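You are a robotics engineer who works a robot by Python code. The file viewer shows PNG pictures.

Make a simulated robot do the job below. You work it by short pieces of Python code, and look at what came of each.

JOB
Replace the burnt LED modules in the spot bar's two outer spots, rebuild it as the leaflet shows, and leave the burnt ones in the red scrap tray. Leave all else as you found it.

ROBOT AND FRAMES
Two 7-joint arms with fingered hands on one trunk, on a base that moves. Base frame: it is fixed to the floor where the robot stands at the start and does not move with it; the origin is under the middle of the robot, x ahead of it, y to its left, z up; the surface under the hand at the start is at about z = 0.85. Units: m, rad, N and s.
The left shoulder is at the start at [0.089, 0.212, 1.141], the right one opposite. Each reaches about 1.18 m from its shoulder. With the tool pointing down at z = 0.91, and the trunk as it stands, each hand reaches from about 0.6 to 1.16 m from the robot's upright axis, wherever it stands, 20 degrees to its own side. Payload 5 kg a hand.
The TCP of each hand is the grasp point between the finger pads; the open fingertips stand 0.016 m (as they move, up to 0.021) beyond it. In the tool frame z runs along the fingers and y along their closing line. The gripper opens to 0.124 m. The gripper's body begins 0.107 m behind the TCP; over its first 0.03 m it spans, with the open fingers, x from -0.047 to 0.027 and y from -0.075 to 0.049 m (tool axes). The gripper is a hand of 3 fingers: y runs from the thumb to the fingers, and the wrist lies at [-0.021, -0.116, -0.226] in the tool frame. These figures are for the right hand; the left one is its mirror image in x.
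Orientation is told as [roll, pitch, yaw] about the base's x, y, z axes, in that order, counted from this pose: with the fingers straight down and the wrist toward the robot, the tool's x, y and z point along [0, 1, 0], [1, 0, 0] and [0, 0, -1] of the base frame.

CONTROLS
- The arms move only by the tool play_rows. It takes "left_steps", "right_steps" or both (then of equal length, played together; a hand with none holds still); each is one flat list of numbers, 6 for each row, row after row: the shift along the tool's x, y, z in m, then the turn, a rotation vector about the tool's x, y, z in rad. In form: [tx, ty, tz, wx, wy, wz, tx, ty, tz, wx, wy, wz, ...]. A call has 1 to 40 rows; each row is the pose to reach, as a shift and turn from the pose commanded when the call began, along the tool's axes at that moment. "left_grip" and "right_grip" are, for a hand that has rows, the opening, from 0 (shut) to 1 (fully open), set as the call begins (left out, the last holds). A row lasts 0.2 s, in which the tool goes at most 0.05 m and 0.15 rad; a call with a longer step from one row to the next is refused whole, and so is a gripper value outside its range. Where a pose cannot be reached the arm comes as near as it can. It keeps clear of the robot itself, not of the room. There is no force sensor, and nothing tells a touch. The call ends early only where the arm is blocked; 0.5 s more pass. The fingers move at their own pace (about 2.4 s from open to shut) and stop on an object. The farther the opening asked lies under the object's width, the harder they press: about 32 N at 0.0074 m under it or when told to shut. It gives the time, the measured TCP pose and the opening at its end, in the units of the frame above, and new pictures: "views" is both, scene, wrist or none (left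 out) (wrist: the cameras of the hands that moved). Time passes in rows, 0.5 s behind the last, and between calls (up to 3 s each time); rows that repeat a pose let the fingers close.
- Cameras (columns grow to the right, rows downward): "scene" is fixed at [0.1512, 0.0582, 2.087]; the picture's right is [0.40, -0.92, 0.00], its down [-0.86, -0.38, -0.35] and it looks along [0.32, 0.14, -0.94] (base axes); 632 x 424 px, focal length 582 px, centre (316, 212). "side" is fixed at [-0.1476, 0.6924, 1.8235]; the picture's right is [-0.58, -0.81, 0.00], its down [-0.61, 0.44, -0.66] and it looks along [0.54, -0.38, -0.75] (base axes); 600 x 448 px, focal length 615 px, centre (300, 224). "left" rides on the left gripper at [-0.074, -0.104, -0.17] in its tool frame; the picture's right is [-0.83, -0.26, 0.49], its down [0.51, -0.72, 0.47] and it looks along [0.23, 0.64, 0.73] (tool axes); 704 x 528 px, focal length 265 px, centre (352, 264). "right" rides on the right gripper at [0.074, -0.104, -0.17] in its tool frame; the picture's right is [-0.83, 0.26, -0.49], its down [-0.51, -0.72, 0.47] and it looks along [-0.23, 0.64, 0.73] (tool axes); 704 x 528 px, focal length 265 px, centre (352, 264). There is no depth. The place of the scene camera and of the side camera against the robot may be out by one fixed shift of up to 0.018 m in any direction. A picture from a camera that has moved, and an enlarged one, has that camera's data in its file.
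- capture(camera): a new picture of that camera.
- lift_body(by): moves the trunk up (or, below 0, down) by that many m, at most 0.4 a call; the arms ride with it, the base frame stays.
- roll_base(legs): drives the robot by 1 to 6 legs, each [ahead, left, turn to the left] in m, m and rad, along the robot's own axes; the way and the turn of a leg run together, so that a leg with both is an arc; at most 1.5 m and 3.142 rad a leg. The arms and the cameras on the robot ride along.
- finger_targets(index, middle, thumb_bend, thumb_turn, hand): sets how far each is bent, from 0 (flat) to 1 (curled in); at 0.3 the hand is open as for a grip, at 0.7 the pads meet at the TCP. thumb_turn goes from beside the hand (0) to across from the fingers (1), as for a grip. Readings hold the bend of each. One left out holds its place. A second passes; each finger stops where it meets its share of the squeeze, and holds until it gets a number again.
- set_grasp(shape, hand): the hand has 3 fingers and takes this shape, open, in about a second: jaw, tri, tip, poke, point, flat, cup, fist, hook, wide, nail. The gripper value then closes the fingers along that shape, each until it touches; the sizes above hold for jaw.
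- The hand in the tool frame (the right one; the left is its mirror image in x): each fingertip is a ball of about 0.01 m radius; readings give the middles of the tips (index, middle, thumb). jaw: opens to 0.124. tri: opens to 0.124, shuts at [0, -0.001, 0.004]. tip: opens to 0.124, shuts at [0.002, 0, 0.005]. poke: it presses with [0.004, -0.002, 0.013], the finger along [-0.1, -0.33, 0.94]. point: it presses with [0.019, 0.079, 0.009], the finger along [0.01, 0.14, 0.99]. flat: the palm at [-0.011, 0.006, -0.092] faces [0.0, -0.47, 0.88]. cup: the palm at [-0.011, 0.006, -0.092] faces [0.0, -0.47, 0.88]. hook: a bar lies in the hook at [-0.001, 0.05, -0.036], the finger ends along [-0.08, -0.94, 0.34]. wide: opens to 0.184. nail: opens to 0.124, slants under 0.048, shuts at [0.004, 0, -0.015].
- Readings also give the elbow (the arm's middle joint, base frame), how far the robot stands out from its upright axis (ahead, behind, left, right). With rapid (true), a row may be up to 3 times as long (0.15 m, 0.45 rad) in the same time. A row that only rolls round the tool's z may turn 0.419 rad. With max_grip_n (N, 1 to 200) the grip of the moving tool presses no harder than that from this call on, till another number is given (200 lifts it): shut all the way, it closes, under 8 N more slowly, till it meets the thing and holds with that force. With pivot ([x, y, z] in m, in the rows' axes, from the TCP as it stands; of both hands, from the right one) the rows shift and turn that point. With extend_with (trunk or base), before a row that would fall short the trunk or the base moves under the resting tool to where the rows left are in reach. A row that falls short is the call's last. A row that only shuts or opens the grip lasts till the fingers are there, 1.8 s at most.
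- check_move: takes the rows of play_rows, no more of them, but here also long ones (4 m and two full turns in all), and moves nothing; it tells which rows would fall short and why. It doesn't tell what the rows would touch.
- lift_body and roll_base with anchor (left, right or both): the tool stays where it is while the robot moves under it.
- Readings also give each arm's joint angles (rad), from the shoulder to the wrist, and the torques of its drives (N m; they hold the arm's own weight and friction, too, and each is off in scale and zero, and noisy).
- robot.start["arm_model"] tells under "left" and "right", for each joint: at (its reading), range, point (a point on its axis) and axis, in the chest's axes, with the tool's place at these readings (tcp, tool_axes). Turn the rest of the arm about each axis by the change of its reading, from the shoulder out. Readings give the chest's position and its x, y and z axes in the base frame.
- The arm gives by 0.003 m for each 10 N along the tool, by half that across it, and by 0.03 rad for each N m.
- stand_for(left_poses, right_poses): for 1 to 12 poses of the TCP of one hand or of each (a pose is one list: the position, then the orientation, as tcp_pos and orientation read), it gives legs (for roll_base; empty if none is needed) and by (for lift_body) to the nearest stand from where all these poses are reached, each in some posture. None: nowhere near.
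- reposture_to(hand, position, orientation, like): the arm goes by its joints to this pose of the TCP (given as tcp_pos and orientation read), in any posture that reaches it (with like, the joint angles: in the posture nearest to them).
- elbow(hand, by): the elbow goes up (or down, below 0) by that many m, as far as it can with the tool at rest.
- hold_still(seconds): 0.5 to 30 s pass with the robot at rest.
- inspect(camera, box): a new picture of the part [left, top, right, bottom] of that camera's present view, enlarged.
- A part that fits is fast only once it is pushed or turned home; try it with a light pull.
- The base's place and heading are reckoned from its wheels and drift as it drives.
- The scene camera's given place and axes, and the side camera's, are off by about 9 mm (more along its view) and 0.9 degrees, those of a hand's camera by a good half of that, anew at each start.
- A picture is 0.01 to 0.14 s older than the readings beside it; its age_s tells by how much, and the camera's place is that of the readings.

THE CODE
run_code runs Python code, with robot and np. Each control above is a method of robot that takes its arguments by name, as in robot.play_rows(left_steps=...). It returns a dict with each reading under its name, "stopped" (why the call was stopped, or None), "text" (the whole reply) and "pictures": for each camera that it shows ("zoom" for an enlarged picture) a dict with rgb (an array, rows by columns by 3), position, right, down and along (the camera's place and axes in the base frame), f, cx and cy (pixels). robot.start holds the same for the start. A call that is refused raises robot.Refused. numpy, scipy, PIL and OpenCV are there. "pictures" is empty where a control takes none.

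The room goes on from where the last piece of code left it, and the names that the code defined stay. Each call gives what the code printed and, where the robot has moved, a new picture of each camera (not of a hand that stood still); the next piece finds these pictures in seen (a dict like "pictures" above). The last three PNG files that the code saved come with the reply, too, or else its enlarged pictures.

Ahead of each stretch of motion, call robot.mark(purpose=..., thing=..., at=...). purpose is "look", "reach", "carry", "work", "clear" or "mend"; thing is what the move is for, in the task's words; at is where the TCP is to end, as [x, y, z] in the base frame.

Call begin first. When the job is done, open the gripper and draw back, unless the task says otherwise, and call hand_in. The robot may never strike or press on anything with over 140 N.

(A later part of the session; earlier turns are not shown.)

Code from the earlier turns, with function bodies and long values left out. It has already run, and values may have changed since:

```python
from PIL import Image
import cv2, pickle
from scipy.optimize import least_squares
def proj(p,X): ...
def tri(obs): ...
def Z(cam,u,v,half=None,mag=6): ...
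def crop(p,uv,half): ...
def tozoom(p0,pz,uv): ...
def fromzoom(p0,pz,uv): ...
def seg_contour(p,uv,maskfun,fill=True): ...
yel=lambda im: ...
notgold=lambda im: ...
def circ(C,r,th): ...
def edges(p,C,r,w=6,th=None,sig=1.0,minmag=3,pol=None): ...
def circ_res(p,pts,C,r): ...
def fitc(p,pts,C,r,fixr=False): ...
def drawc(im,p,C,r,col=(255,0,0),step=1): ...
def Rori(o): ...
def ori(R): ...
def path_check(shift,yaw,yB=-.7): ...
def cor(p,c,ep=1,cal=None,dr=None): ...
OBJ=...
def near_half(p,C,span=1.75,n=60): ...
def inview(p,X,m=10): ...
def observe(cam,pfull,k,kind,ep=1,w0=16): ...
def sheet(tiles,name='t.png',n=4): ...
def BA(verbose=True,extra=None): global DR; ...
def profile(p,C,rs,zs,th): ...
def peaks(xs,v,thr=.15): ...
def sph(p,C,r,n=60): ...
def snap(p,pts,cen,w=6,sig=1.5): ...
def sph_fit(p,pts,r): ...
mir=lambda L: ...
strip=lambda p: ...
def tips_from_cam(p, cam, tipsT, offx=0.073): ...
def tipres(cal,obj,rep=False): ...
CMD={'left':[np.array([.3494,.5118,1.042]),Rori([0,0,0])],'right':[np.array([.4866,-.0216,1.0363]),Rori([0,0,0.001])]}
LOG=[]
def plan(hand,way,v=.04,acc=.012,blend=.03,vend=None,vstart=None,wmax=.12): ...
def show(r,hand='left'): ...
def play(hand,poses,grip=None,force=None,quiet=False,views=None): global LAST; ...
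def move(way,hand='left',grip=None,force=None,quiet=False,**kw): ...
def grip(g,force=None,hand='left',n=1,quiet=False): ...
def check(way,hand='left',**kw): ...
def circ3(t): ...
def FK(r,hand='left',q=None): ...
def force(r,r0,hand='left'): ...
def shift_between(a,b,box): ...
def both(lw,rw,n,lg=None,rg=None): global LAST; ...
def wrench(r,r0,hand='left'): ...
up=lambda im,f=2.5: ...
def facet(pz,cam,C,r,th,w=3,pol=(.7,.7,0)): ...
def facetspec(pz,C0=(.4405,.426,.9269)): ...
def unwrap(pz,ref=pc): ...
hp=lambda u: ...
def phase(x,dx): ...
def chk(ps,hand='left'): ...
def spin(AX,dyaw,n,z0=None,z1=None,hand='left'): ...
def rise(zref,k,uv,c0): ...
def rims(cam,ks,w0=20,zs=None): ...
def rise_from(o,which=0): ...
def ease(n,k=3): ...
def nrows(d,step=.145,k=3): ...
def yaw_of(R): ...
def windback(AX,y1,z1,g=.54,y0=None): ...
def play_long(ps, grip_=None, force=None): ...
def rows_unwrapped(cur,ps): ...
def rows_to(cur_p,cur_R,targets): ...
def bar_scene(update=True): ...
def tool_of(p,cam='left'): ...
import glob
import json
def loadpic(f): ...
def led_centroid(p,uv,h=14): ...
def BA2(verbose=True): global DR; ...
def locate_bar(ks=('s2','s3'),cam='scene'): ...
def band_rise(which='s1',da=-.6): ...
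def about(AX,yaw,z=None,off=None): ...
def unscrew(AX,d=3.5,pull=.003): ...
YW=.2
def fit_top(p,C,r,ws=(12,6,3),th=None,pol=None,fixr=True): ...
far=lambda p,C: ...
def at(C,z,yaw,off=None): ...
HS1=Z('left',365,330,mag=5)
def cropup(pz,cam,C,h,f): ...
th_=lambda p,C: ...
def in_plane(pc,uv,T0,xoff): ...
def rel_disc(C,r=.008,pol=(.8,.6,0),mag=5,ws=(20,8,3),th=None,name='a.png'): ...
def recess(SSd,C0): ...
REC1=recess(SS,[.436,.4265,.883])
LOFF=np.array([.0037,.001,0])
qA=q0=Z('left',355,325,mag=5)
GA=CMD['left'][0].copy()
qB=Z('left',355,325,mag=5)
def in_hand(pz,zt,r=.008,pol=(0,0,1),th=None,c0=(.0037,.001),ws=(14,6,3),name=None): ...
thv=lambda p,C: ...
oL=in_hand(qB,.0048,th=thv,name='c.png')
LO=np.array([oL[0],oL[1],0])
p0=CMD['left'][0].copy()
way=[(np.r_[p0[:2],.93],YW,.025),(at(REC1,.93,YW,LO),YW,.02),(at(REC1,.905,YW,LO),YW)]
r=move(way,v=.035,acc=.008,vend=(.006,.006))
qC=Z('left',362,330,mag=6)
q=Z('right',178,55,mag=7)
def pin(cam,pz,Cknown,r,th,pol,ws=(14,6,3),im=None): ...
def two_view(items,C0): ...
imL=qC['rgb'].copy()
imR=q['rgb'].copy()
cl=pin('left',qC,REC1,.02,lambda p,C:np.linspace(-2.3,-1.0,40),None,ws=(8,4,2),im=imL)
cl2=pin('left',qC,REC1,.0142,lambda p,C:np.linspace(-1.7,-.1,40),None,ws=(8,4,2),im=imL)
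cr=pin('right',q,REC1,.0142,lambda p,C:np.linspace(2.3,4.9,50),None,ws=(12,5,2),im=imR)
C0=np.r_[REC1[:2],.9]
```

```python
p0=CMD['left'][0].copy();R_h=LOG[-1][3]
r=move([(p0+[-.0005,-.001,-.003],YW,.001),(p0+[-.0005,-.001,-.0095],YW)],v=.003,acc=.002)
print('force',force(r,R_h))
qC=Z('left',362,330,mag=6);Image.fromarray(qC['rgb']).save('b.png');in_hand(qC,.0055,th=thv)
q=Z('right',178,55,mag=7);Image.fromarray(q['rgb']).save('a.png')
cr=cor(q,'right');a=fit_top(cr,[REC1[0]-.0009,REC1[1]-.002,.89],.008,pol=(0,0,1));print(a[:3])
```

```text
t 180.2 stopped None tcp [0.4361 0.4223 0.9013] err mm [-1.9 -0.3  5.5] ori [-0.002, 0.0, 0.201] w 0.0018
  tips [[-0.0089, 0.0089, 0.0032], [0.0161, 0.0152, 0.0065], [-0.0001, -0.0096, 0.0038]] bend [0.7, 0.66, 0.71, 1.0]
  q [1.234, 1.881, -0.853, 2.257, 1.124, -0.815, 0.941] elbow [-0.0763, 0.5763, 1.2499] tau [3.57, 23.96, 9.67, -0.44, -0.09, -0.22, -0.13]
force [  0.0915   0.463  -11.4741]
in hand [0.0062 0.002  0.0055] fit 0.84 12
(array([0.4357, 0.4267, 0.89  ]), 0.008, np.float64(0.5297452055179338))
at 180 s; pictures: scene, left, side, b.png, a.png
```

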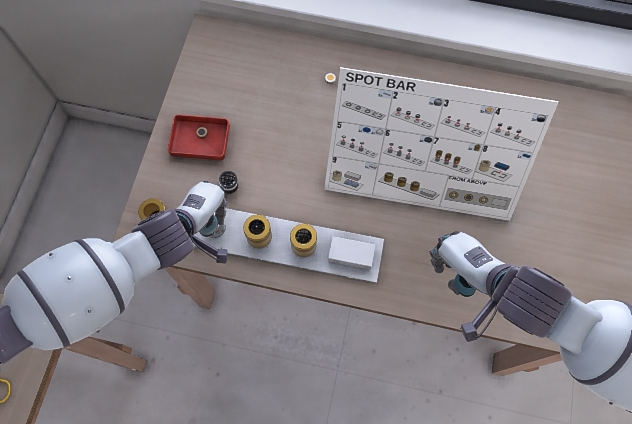

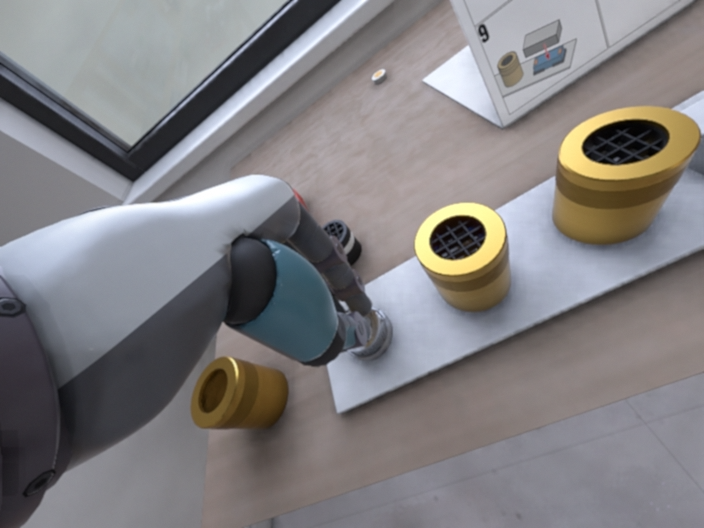

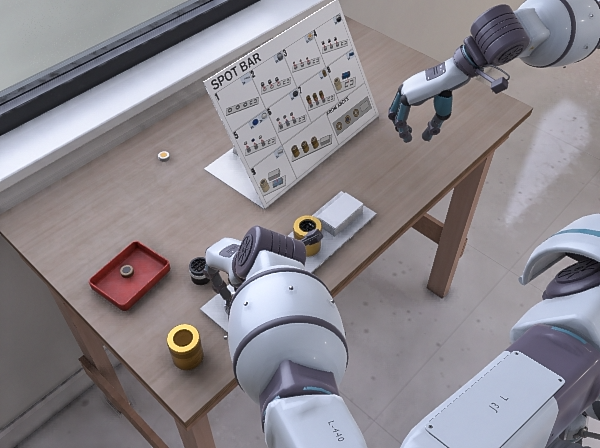

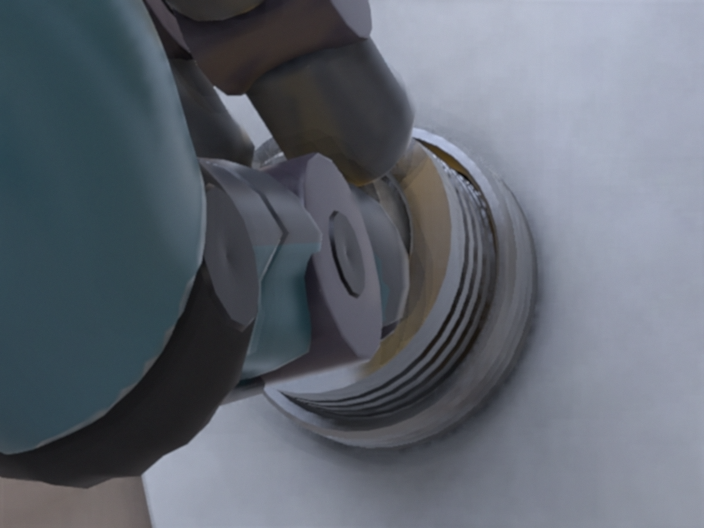

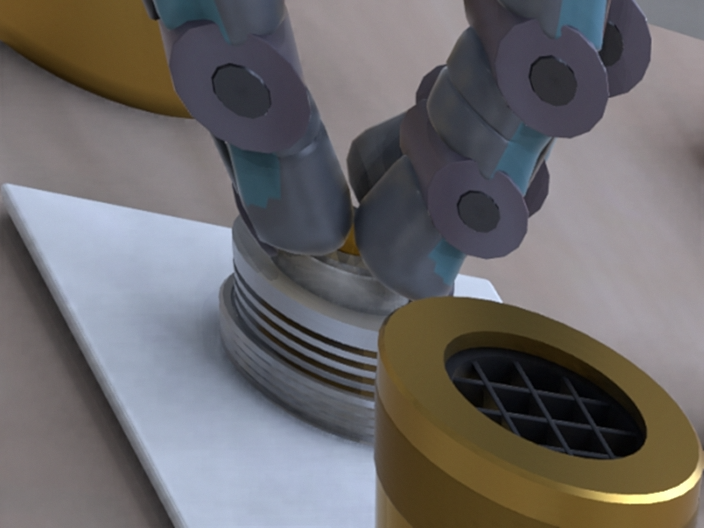

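```python
PKC=np.array([.5435,.4448]);SOFF=np.array([.0042,-.0003,0])
p0=CMD['left'][0].copy()
robot.mark(purpose='clear',thing='new LED module in the left outer spot',at=[float(p0[0]),float(p0[1]),.925])
r=move([(np.r_[p0[:2],.912],YW)],v=.008,acc=.005,quiet=True)
robot.mark(purpose='reach',thing='reflector with lens and grid of the left outer spot',at=at(PKC,.866,YW,SOFF).tolist())
r=move([(np.r_[p0[:2],.93],YW,.015),(at(PKC,.93,YW,SOFF),YW,.012),(at(PKC,.915,YW,SOFF),YW)],v=.03,grip=.5)
pf=robot.capture(camera='scene')['pictures']['scene'];PL=robot.capture(camera='left')['pictures']['left']
C=np.r_[REC1[:2],.8885]
zs_=Z('scene',*proj(cor(pf,'scene'),C),mag=6);zr=Z('right',178,58,mag=7);zl=Z('left',*proj(cor(PL,'left'),C),mag=4)
Image.fromarray(np.hstack([cropup(zs_,'scene',C-[0,0,.01],100,3),cropup(zr,'right',C-[0,0,.01],150,2)])).save('b.png');Image.fromarray(zl['rgb']).save('c.png')
a=fit_top(cor(zs_,'scene'),C,.008,pol=(0,0,1));b=fit_top(cor(zr,'right'),C-[.0009,.002,0],.008,pol=(0,0,1));print(a[:3],b[0]+[.0009,.002,0],b[2])
```

```text
t 183.1 stopped None tcp [0.5446 0.4406 0.9135] err mm [-0.8 -0.1 -1.8] ori [-0.003, 0.004, 0.204] w 0.0606
  tips [[-0.009, 0.0403, 0.0052], [0.016, 0.0401, 0.0036], [-0.0003, -0.0409, 0.0031]] bend [0.5, 0.5, 0.51, 1.0]
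  q [1.199, 1.578, -0.621, 2.007, 1.157, -1.058, 0.749] elbow [0.0119, 0.5866, 1.144] tau [15.84, 28.76, 17.25, 1.14, -0.57, 1.06, 0.05]
(array([0.4366, 0.4277, 0.8885]), 0.008, np.float64(0.2373406517449526)) [0.4365 0.4321 0.8885] 0.49632677398591085
at 183 s; pictures: scene, left, side, b.png, c.png
```

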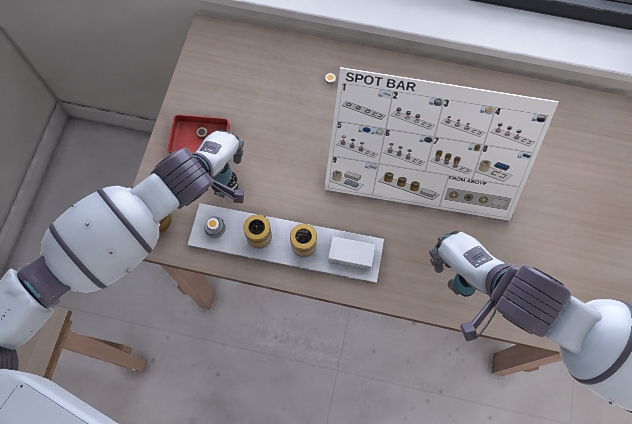

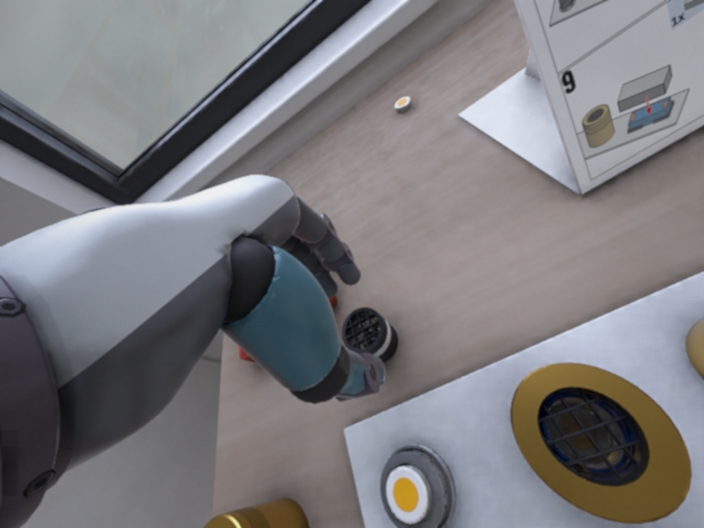

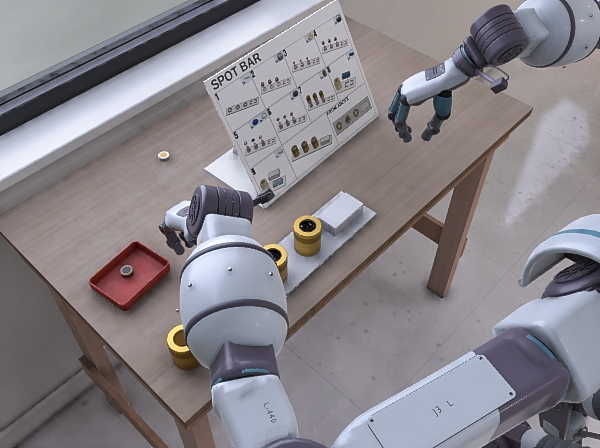

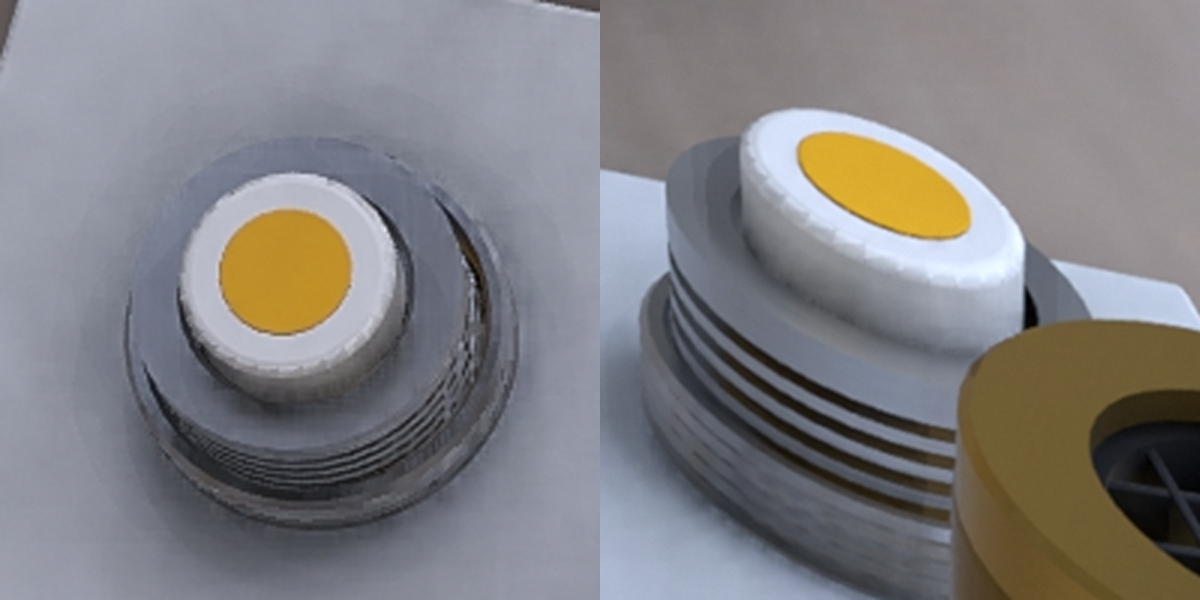

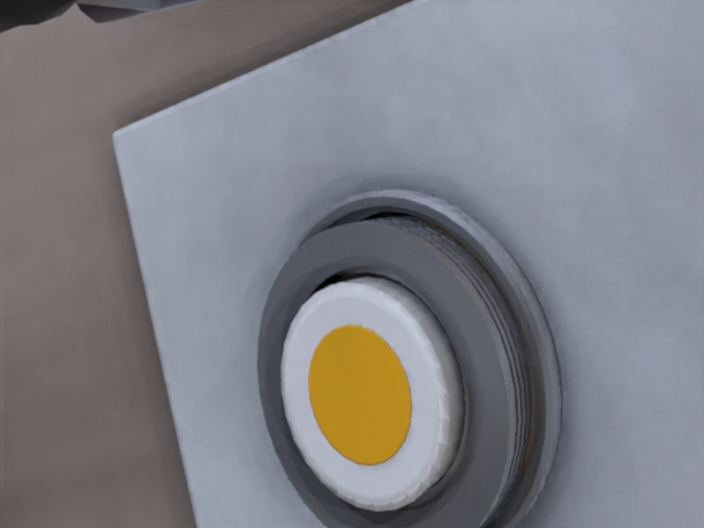

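```python
fs=sorted(glob.glob('pics/*_zoom.png'))
cand=[]
for f in fs[-80:]:
    d=json.load(open(f[:-4]+'.json'))
    if abs(d['f']-zr['f'])<2 and abs(d['cx']-zr['cx'])<3 and abs(d['cy']-zr['cy'])<3: cand.append(f)
print(cand)
old=loadpic(cand[0])
d=shift_between(old,zr,(215,270,370,420));print('heat sink shift',d)
for nm,x,pol in(('burnt',old,(.8,.6,0)),('new',zr,(0,0,1))):
    x=dict(x);x.update({k:zr[k] for k in('position','right','down','along')});pc=cor(x,'right')
    a=fit_top(pc,[.4357,.43,.8885],.008,ws=(14,6,3),pol=pol);print(nm,proj(pc,a[0]),a[2])
print('px per mm up',proj(pc,a[0]+[0,0,.001])-proj(pc,a[0]))
Image.fromarray(np.hstack([old['rgb'][120:460,180:500],zr['rgb'][120:460,180:500]])).resize((1280,680)).save('a.png')
C=rel_disc([*PKC,.889],r=.02,pol=(.6,.6,.6),th=lambda p,C:np.linspace(-.4,1.5,40),ws=(10,5,3),name='b.png')
```

```text
['pics/378_zoom.png', 'pics/382_zoom.png', 'pics/431_zoom.png']
heat sink shift (array([1.2185, 1.0084]), 0.9216095742055707)
burnt [337.5756 208.1911] 0.2582159390962606
new [340.3875 209.199 ] 0.49838405374471195
px per mm up [-0.0145 -4.8573]
seen at [0.543  0.4448 0.889 ] fit 0.02 reading-cmd mm [ 0.3087 -0.9015 -1.5917]
at 183 s; pictures: a.png, b.png
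```

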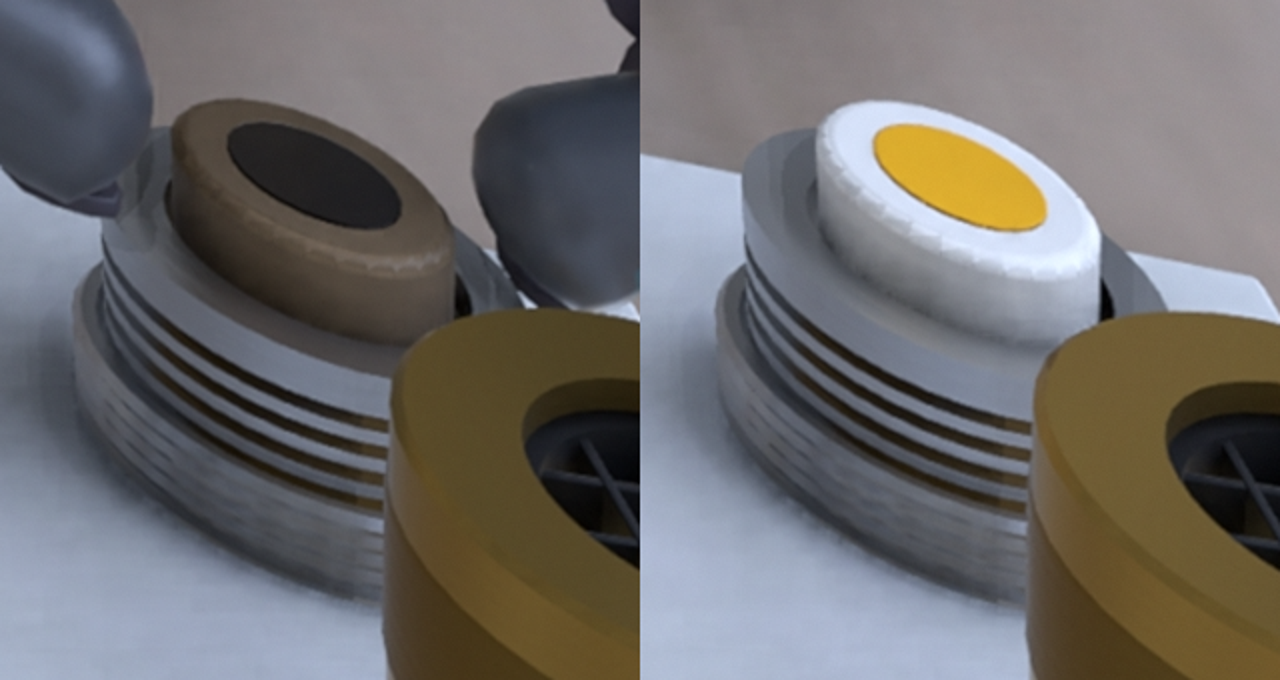

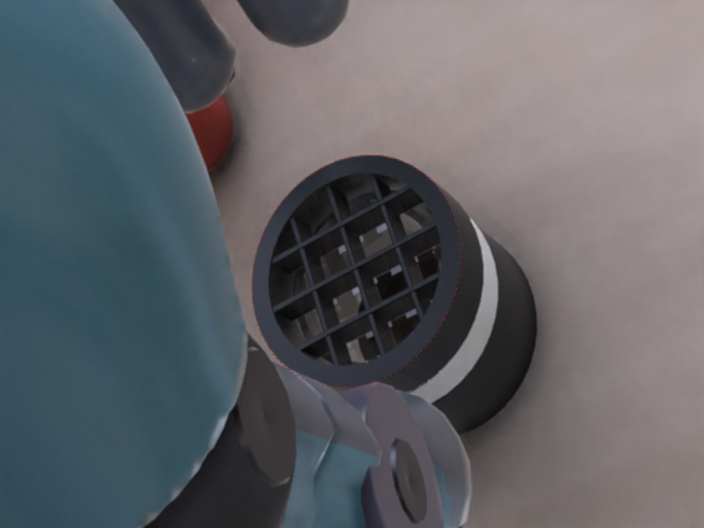

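```python
PKC=np.array([.5433,.4448]);SOFF=np.array([.0045,-.0010,0])
r=move([(at(PKC,.8662,YW,SOFF),YW)],v=.016,acc=.007,vend=(.004,.006),quiet=True)
r=grip(0,force=7);print(circ3(r['left_fingertips']))
GP=CMD['left'][0].copy()
qS=Z('left',365,330,mag=5);Image.fromarray(np.hstack([HS1['rgb'],qS['rgb']])).save('b.png')
pf=robot.capture(camera='right')['pictures']['right']
qb=Z('right',*proj(cor(pf,'right'),[*PKC,.875]),mag=7);Image.fromarray(qb['rgb']).save('a.png')
```

```text
t 185.9 stopped None tcp [0.5449 0.4404 0.8661] err mm [-1.1 -0.2 -0.4] ori [-0.003, 0.002, 0.206] w 0.0435
  tips [[-0.0092, 0.0298, 0.0051], [0.0171, 0.0291, 0.0045], [-0.0001, -0.0316, 0.0034]] bend [0.57, 0.58, 0.56, 1.0]
  q [1.14, 1.569, -0.663, 2.002, 1.082, -0.977, 0.794] elbow [0.0116, 0.5913, 1.1347] tau [16.12, 28.45, 16.88, 1.5, -0.39, 0.76, -0.04]
(array([0.0032, 0.0003]), np.float64(0.03202713159985078))
at 186 s; pictures: scene, left, side, b.png, a.png
```

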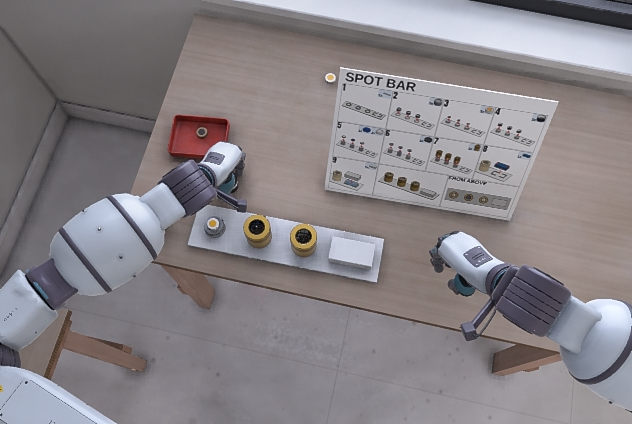

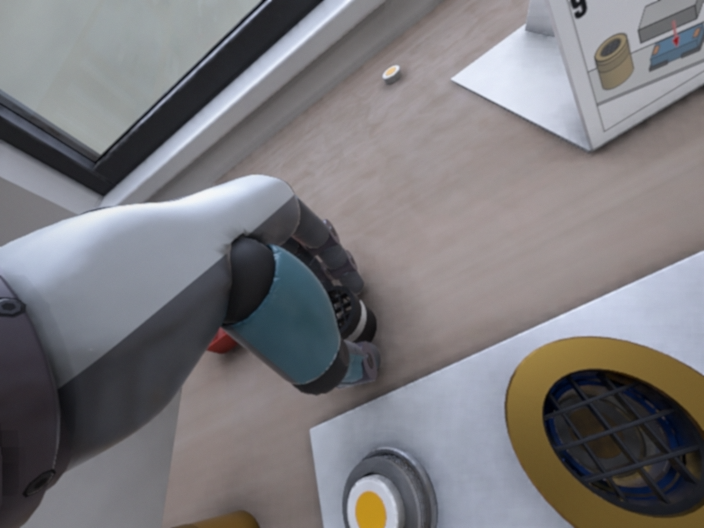

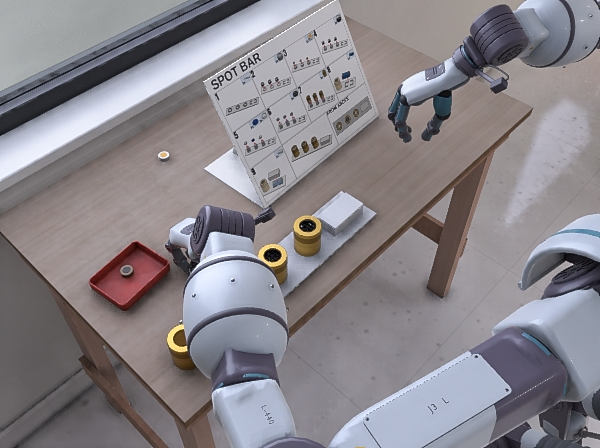

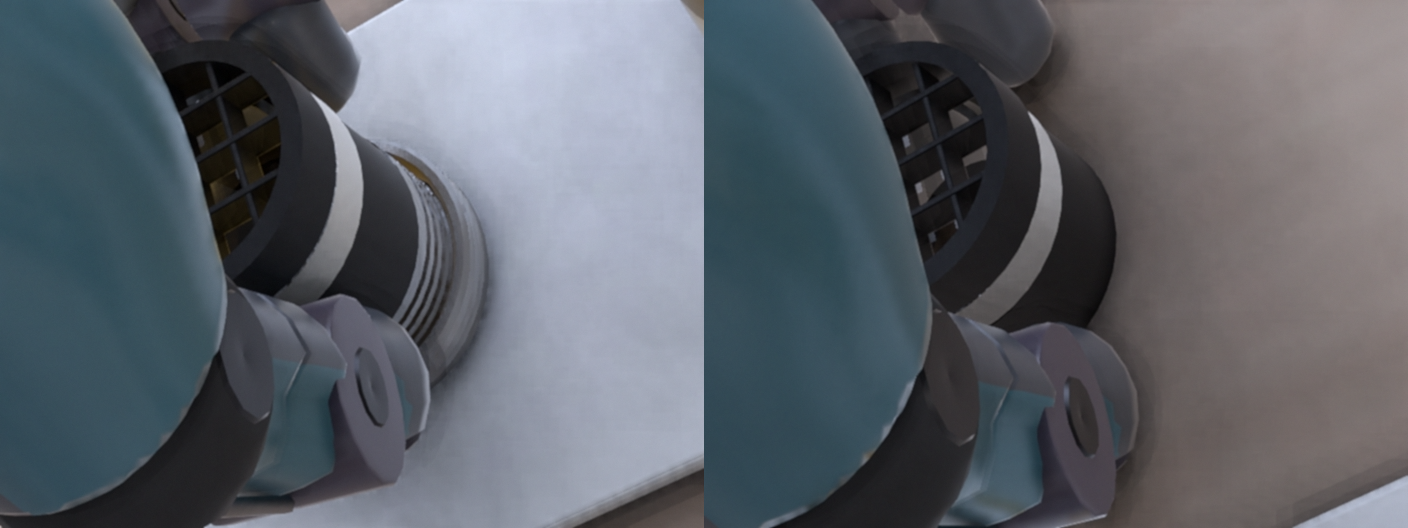

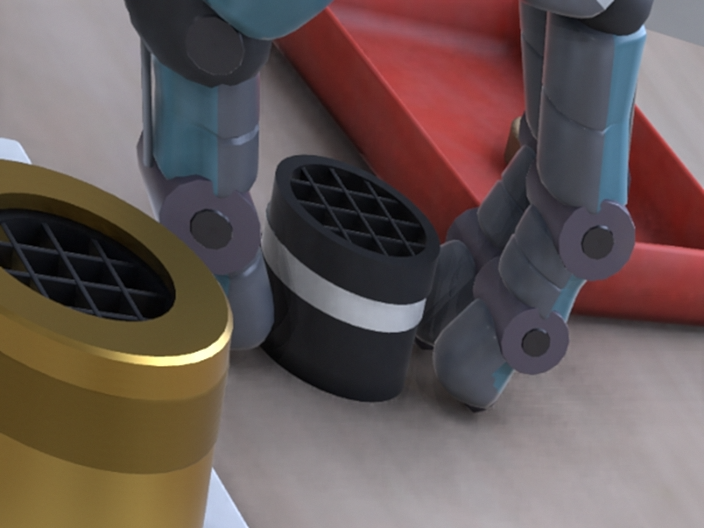

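```python
p0=CMD['left'][0].copy()
r=play('left',[(p0+[0,0,.0011],CMD['left'][1])]*4,grip=0,force=7);print(circ3(r['left_fingertips']))
GP=CMD['left'][0].copy()
qS=Z('left',365,330,mag=5);Image.fromarray(np.hstack([HS1['rgb'],qS['rgb']])).save('b.png')
qb=Z('right',*proj(cor(pf,'right'),[*PKC,.875]),mag=7);Image.fromarray(qb['rgb']).save('a.png')
```

```text
t 187.2 stopped None tcp [0.5448 0.442  0.8677] err mm [-1.2  1.4  0.1] ori [-0.002, 0.002, 0.206] w 0.0308
  tips [[-0.0091, 0.0227, 0.0049], [0.0157, 0.025, 0.005], [0.0001, -0.0277, 0.0044]] bend [0.62, 0.6, 0.6, 1.0]
  q [1.141, 1.569, -0.663, 2.002, 1.084, -0.981, 0.794] elbow [0.0116, 0.5913, 1.1347] tau [16.16, 29.34, 17.18, 1.64, -0.54, 0.91, 0.02]
(array([ 0.0056, -0.0007]), np.float64(0.027587149190155157))
at 187 s; pictures: scene, left, side, b.png, a.png
```

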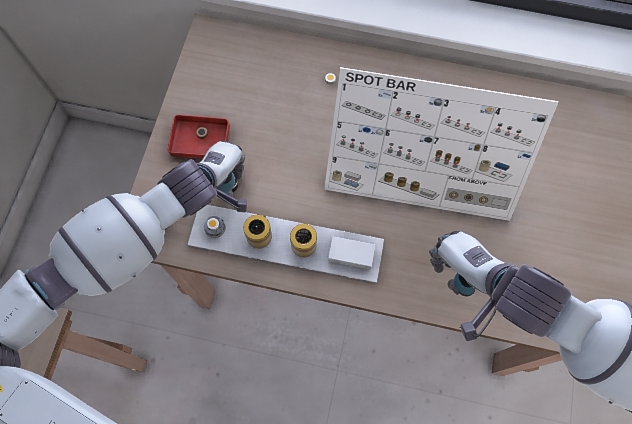

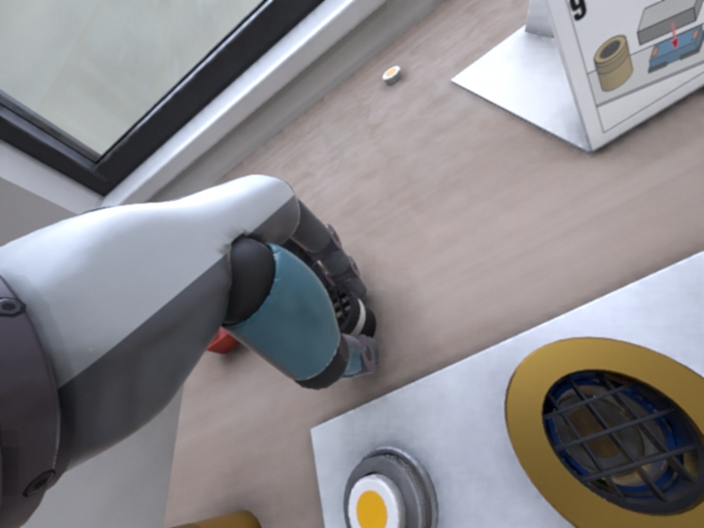

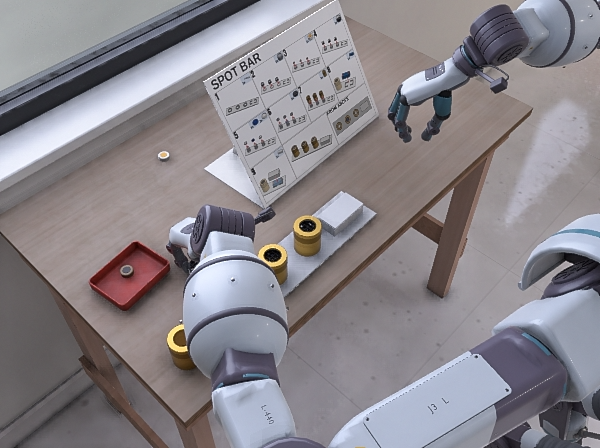

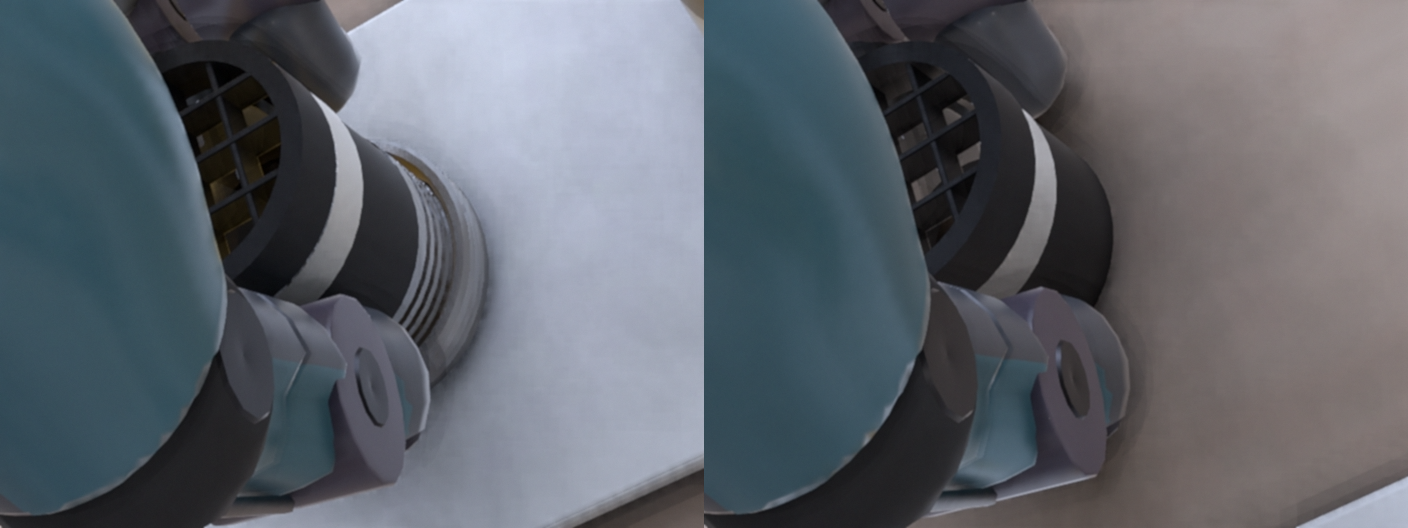

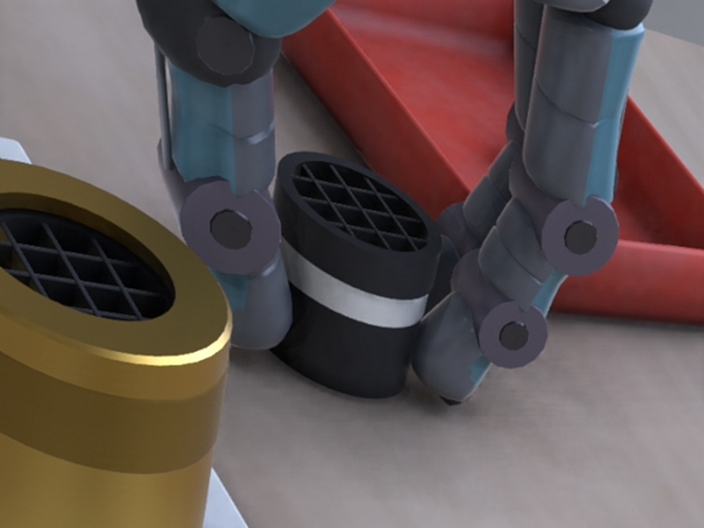

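```python
oS=in_hand(qS,-(.889-.8673),r=.016,pol=(.6,.6,.6),th=lambda p,C:np.linspace(-1.9,.3,40),c0=(.005,-.001),ws=(10,5,3),name='c.png')
SO=np.array([.005,-.0009,0]);p0=CMD['left'][0].copy();AX1=np.array([.4368,.4275])
robot.mark(purpose='carry',thing='reflector with lens and grid (back onto the left outer spot)',at=at(AX1,.8972,YW,SO).tolist())
way=[(np.r_[p0[:2],.925],YW,.025),(at(AX1,.925,YW,SO),YW,.015),(at(AX1,.908,YW,SO),YW)]
r=move(way,v=.02,acc=.005,vstart=(.006,.008),vend=(.004,.004));print(circ3(r['left_fingertips']))
qL=Z('left',362,325,mag=5);Image.fromarray(qL['rgb']).save('b.png')
qR=Z('right',178,50,mag=6);Image.fromarray(qR['rgb']).save('a.png')
```

```text
in hand [ 0.0047 -0.0001 -0.0217] fit 0.31 32
t 190.1 stopped None tcp [0.4367 0.4237 0.9085] err mm [-2.8  0.9  0.2] ori [-0.003, 0.004, 0.206] w 0.0296
  tips [[-0.0078, 0.0224, 0.005], [0.0157, 0.025, 0.005], [-0.0011, -0.0281, 0.0052]] bend [0.62, 0.6, 0.6, 1.0]
  q [1.218, 1.89, -0.829, 2.255, 1.145, -0.817, 0.93] elbow [-0.076, 0.5752, 1.2549] tau [8.74, 26.7, 15.37, -1.41, -0.55, 0.89, 0.07]
(array([ 0.0067, -0.0014]), np.float64(0.02785369280811245))
at 190 s; pictures: scene, left, side, c.png, b.png, a.png
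```

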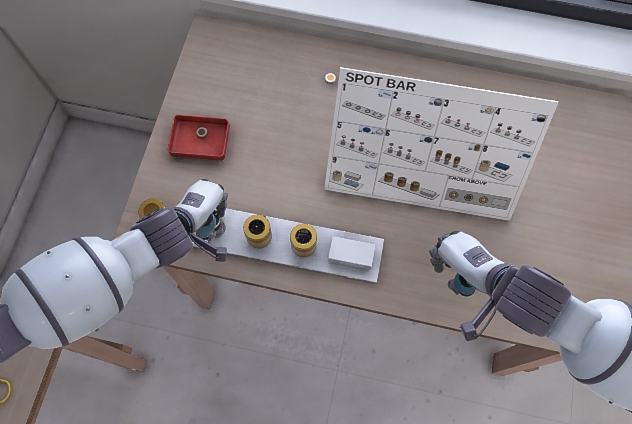

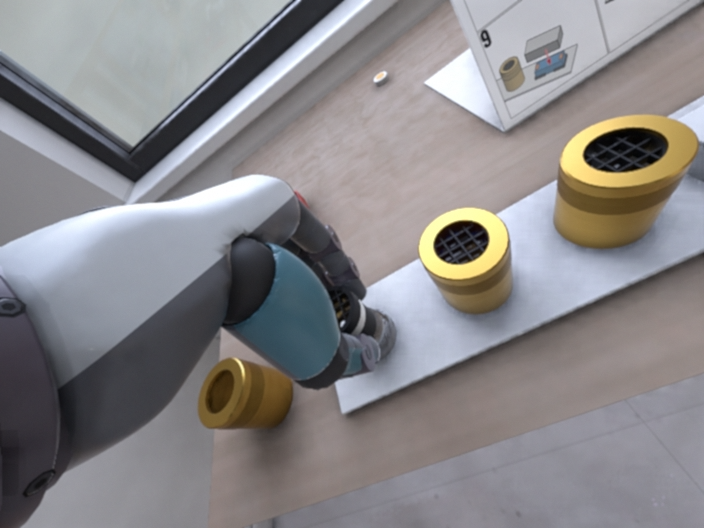

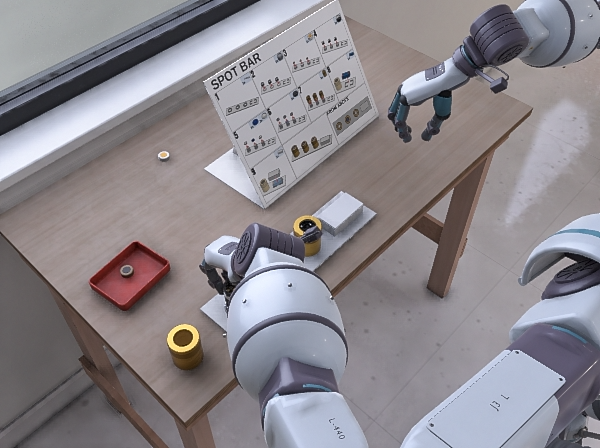

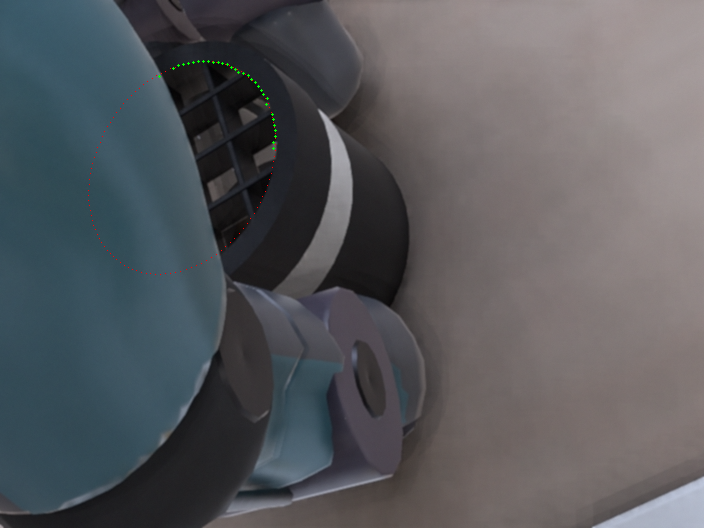

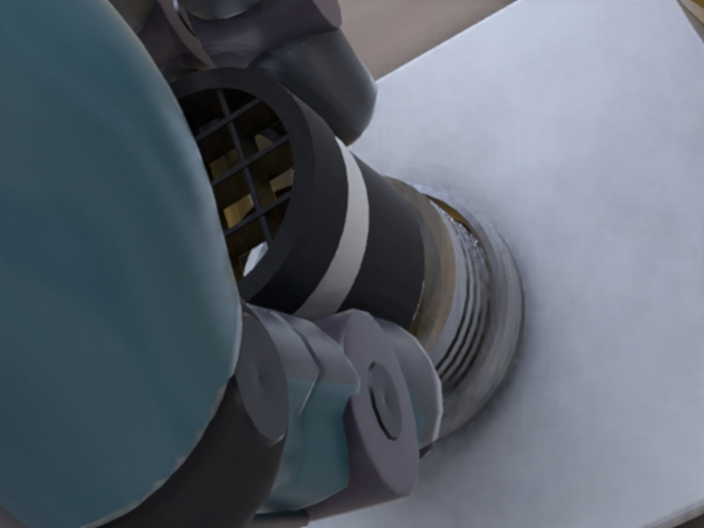

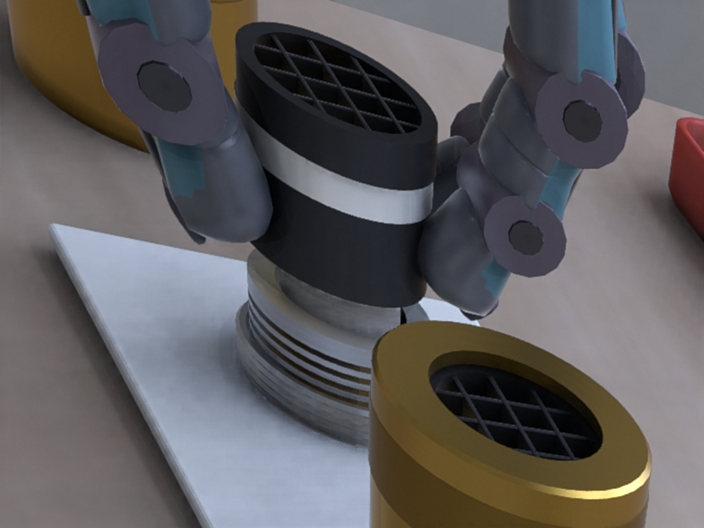

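```python
def pinned(cam,pz,ref='s2'):
    pf=robot.capture(camera=cam)['pictures'][cam];o=observe(cam,pf,ref,'in',w0=25);d=OBJ[ref]-o['C']
    pc=cor(pz,cam);pc['position']=pc['position']+d+(np.array(pf['position'])-np.array(pz['position']));return pc
def joint_fit(items,C0,ws=(10,5,2.5),fixz=False,ims=None):
    """items: (camera, radius, angles, polarity); fits one horizontal circle to edges in several cameras"""
    C=np.array(C0,float)
    for w in ws:
        E_=[edges(pc,C,r,w,th=th,pol=pol,minmag=1.5) for pc,r,th,pol in items]
        f=lambda x:np.concatenate([circ_res(pc,e,[x[0],x[1],C0[2] if fixz else x[2]],r) for (pc,r,_,_),e in zip(items,E_) if len(e)])
        so=least_squares(f,C,loss='soft_l1',f_scale=.7,x_scale=1e-3);C=so.x.copy()
        if fixz: C[2]=C0[2]
    if ims:
        for im,(pc,r,_,_),e in zip(ims,items,E_):
            for u in e: cv2.circle(im,(int(u[0]),int(u[1])),1,(0,255,0),-1)
            drawc(im,pc,C,r)
    return C,round(float(np.median(abs(so.fun))),2)
cL=pinned('left',qL);cR=pinned('right',qR);iL=qL['rgb'].copy();iR=qR['rgb'].copy()
dz=CMD['left'][0][2]-.0003-.8673
ar=lambda a,b:np.linspace(a,b,40)
res={}
res['refl foot']=joint_fit([(cL,.02,ar(-2.0,-.9),(.6,.6,.6)),(cR,.02,ar(-2.6,-.5),(.6,.6,.6))],np.r_[AX1,.8516+dz],ims=[iL,iR])
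res['refl top']=joint_fit([(cL,.02,ar(-2.4,-1.0),(-.6,-.6,-.6)),(cR,.02,ar(-2.4,-.4),(-.6,-.6,-.6))],np.r_[AX1,.8712+dz],ims=[iL,iR])
res['grid foot']=joint_fit([(cL,.02,ar(-2.6,-1.1),(.6,.6,.6)),(cR,.02,ar(-2.5,-.4),(.6,.6,.6))],np.r_[AX1,.8792+dz],ims=[iL,iR])
res['grid top']=joint_fit([(cL,.016,ar(-1.7,.3),(.6,.6,.6)),(cR,.02,ar(.2,3.0),(.6,.6,.6))],np.r_[AX1,.889+dz],ims=[iL,iR])
res['ring foot']=joint_fit([(cL,.0245,ar(-2.8,-1.2),(.6,.6,.6)),(cR,.0245,ar(-3.0,-1.5),(.6,.6,.6))],np.r_[AX1,.858],ims=[iL,iR])
for k,(C,e) in res.items(): print(k,np.round((C[:2]-AX1)*1e3,1),round(C[2],4),e)
Image.fromarray(iL).save('a.png');Image.fromarray(iR).save('b.png')
```

```text
left s2 [0.4576 0.3293 0.9238] 90 0.32
right s2 [0.4572 0.3302 0.9238] 90 0.22
refl foot [-1.5  1.4] 0.8918 0.28
refl top [-1.2  1.3] 0.9116 0.22
grid foot [-0.7  0.4] 0.9198 0.25
grid top [-0.7 -0.2] 0.9297 1.0
ring foot [-0.2  1.4] 0.8581 0.94
at 190 s; pictures: a.png, b.png
```

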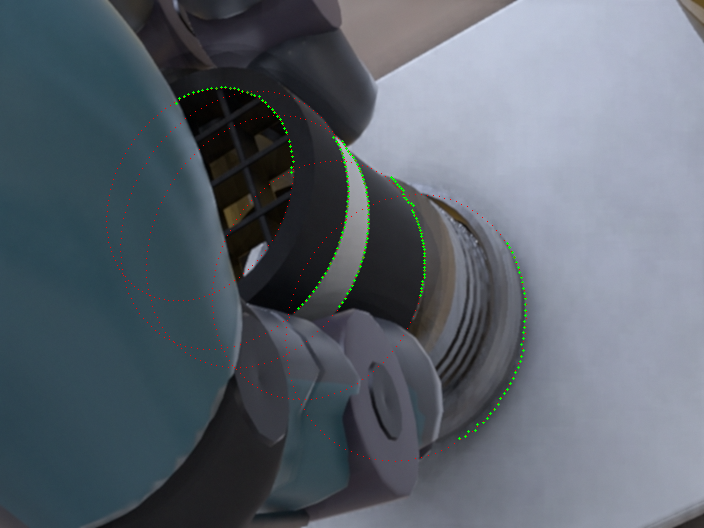

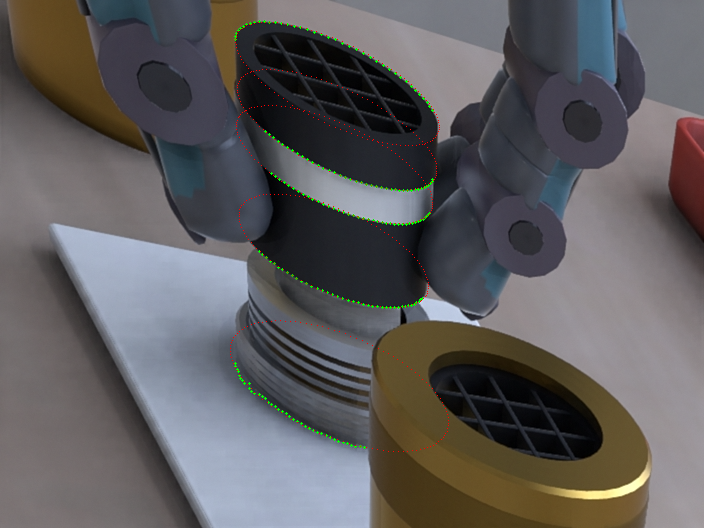

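```python
iL=qL['rgb'].copy();iR=qR['rgb'].copy()
zs=np.arange(.855,.886,.0001)
print('left',peaks(zs,profile(cL,AX1,0*zs+.02,zs,np.linspace(-1.9,-1.6,15)),.1))
print('right',peaks(zs,profile(cR,AX1,0*zs+.02,zs,np.linspace(-2.4,-2.0,15)),.1))
for z,pol in((.8815,None),(.8775,None)):
    C,e=joint_fit([(cL,.02,ar(-2.3,-1.0),pol),(cR,.02,ar(-3.0,-1.6),pol)],np.r_[AX1,z],ws=(5,3,2),ims=[iL,iR]);print(np.round((C[:2]-AX1)*1e3,1),C[2],e)
Image.fromarray(cv2.resize(iL[150:450,350:560],None,fx=3,fy=3)).save('a.png');Image.fromarray(cv2.resize(iR[230:460,220:440],None,fx=3,fy=3)).save('b.png')
```

```text
left [(0.8594, 1.7), (0.8624, 0.9), (0.8645, 1.2), (0.865, 1.2), (0.8669, 1.2), (0.8685, 2.7), (0.8716, 3.6), (0.873, 4.0), (0.8746, 5.9), (0.876, 7.7), (0.8775, 7.5), (0.8821, 4.0), (0.8849, 1.2)]
right [(0.8559, 7.1), (0.858, 3.0), (0.8604, 2.4), (0.8623, 2.6), (0.8661, 8.3), (0.867, 6.7), (0.8681, 11.1), (0.8697, 11.7), (0.871, 16.0), (0.8727, 16.2), (0.874, 18.8), (0.8757, 18.1), (0.8771, 19.3), (0.8817, 2.2), (0.8841, 2.0), (0.8852, 2.9)]
[-0.4  0.2] 0.8816934563614914 0.21
[-0.3  0.3] 0.8770192034632693 0.11
at 190 s; pictures: a.png, b.png
```

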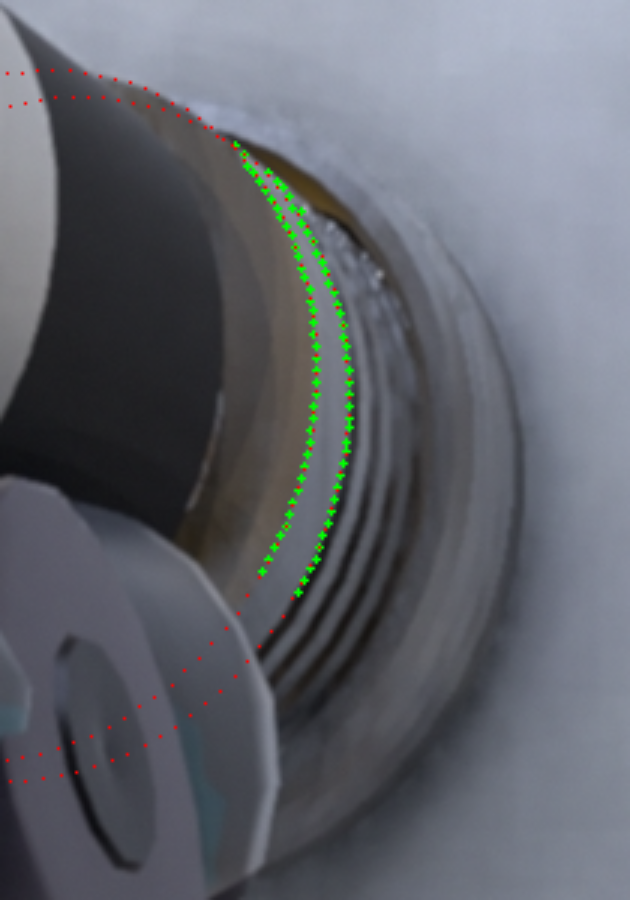

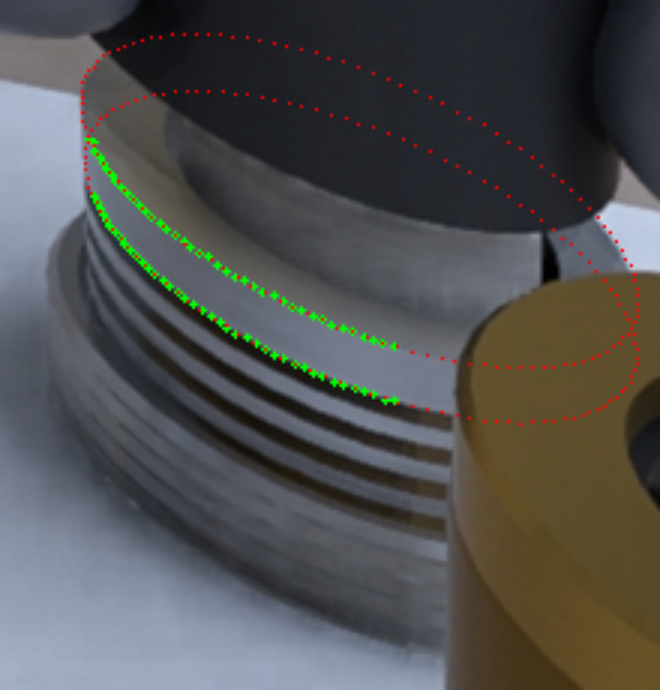

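```python
p0=CMD['left'][0].copy();R_h=LOG[-1][3];d=np.array([.001,-.0009,0])
r=move([(p0+d+[0,0,-.002],YW,.001),(p0+d+[0,0,-.0104],YW)],v=.003,acc=.002)
print('force',force(r,R_h))
def stack_meas(AX,foot,uvL=(362,325),uvR=(178,52),names=('a.png','b.png'),aL=None,aR=None,magR=6):
    qL=Z('left',*uvL,mag=5);qR=Z('right',*uvR,mag=magR)
    cL=pinned('left',qL);cR=pinned('right',qR);iL=qL['rgb'].copy();iR=qR['rgb'].copy();res={}
    a=np.arctan2(cR['position'][1]-AX[1],cR['position'][0]-AX[0])+1.69
    res['refl foot']=joint_fit([(cL,.02,ar(-2.0,-.9),(.6,.6,.6)),(cR,.02,a+ar(-2.6,-1.4),(.6,.6,.6))],np.r_[AX,foot],ims=[iL,iR],ws=(7,4,2))
    res['refl top']=joint_fit([(cL,.02,ar(-2.4,-1.0),(-.6,-.6,-.6)),(cR,.02,a+ar(-2.4,-.4),(-.6,-.6,-.6))],np.r_[AX,foot+.0198],ims=[iL,iR])
    res['grid foot']=joint_fit([(cL,.02,ar(-2.6,-1.1),(.6,.6,.6)),(cR,.02,a+ar(-2.5,-.4),(.6,.6,.6))],np.r_[AX,foot+.028],ims=[iL,iR])
    for k,(C,e) in res.items(): print(k,np.round((C[:2]-AX)*1e3,1),round(C[2],4),e)
    Image.fromarray(iL).save(names[0]);Image.fromarray(iR).save(names[1]);return res,cL,cR
_=stack_meas(AX1,.8816)
```

```text
t 191.4 stopped None tcp [0.4391 0.4224 0.8983] err mm [-1.4  0.5  0.4] ori [-0.003, 0.002, 0.206] w 0.0297
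  tips [[-0.0078, 0.0224, 0.005], [0.0157, 0.025, 0.005], [-0.0011, -0.0281, 0.0052]] bend [0.62, 0.6, 0.6, 1.0]
  q [1.211, 1.878, -0.84, 2.253, 1.117, -0.812, 0.948] elbow [-0.0702, 0.5766, 1.2507] tau [8.15, 26.37, 14.56, -0.72, -0.53, 0.88, 0.02]
force [-0.2047 -0.4681 -1.1321]
left s2 [0.4576 0.3312 0.9238] 90 1.22
right s2 [0.4573 0.3302 0.9238] 90 0.2
refl foot [-0.3 -0.7] 0.8822 0.11
refl top [ 0.6 -0.6] 0.9025 0.24
grid foot [ 1.  -1.6] 0.9107 0.21
at 191 s; pictures: scene, left, side, a.png, b.png
```

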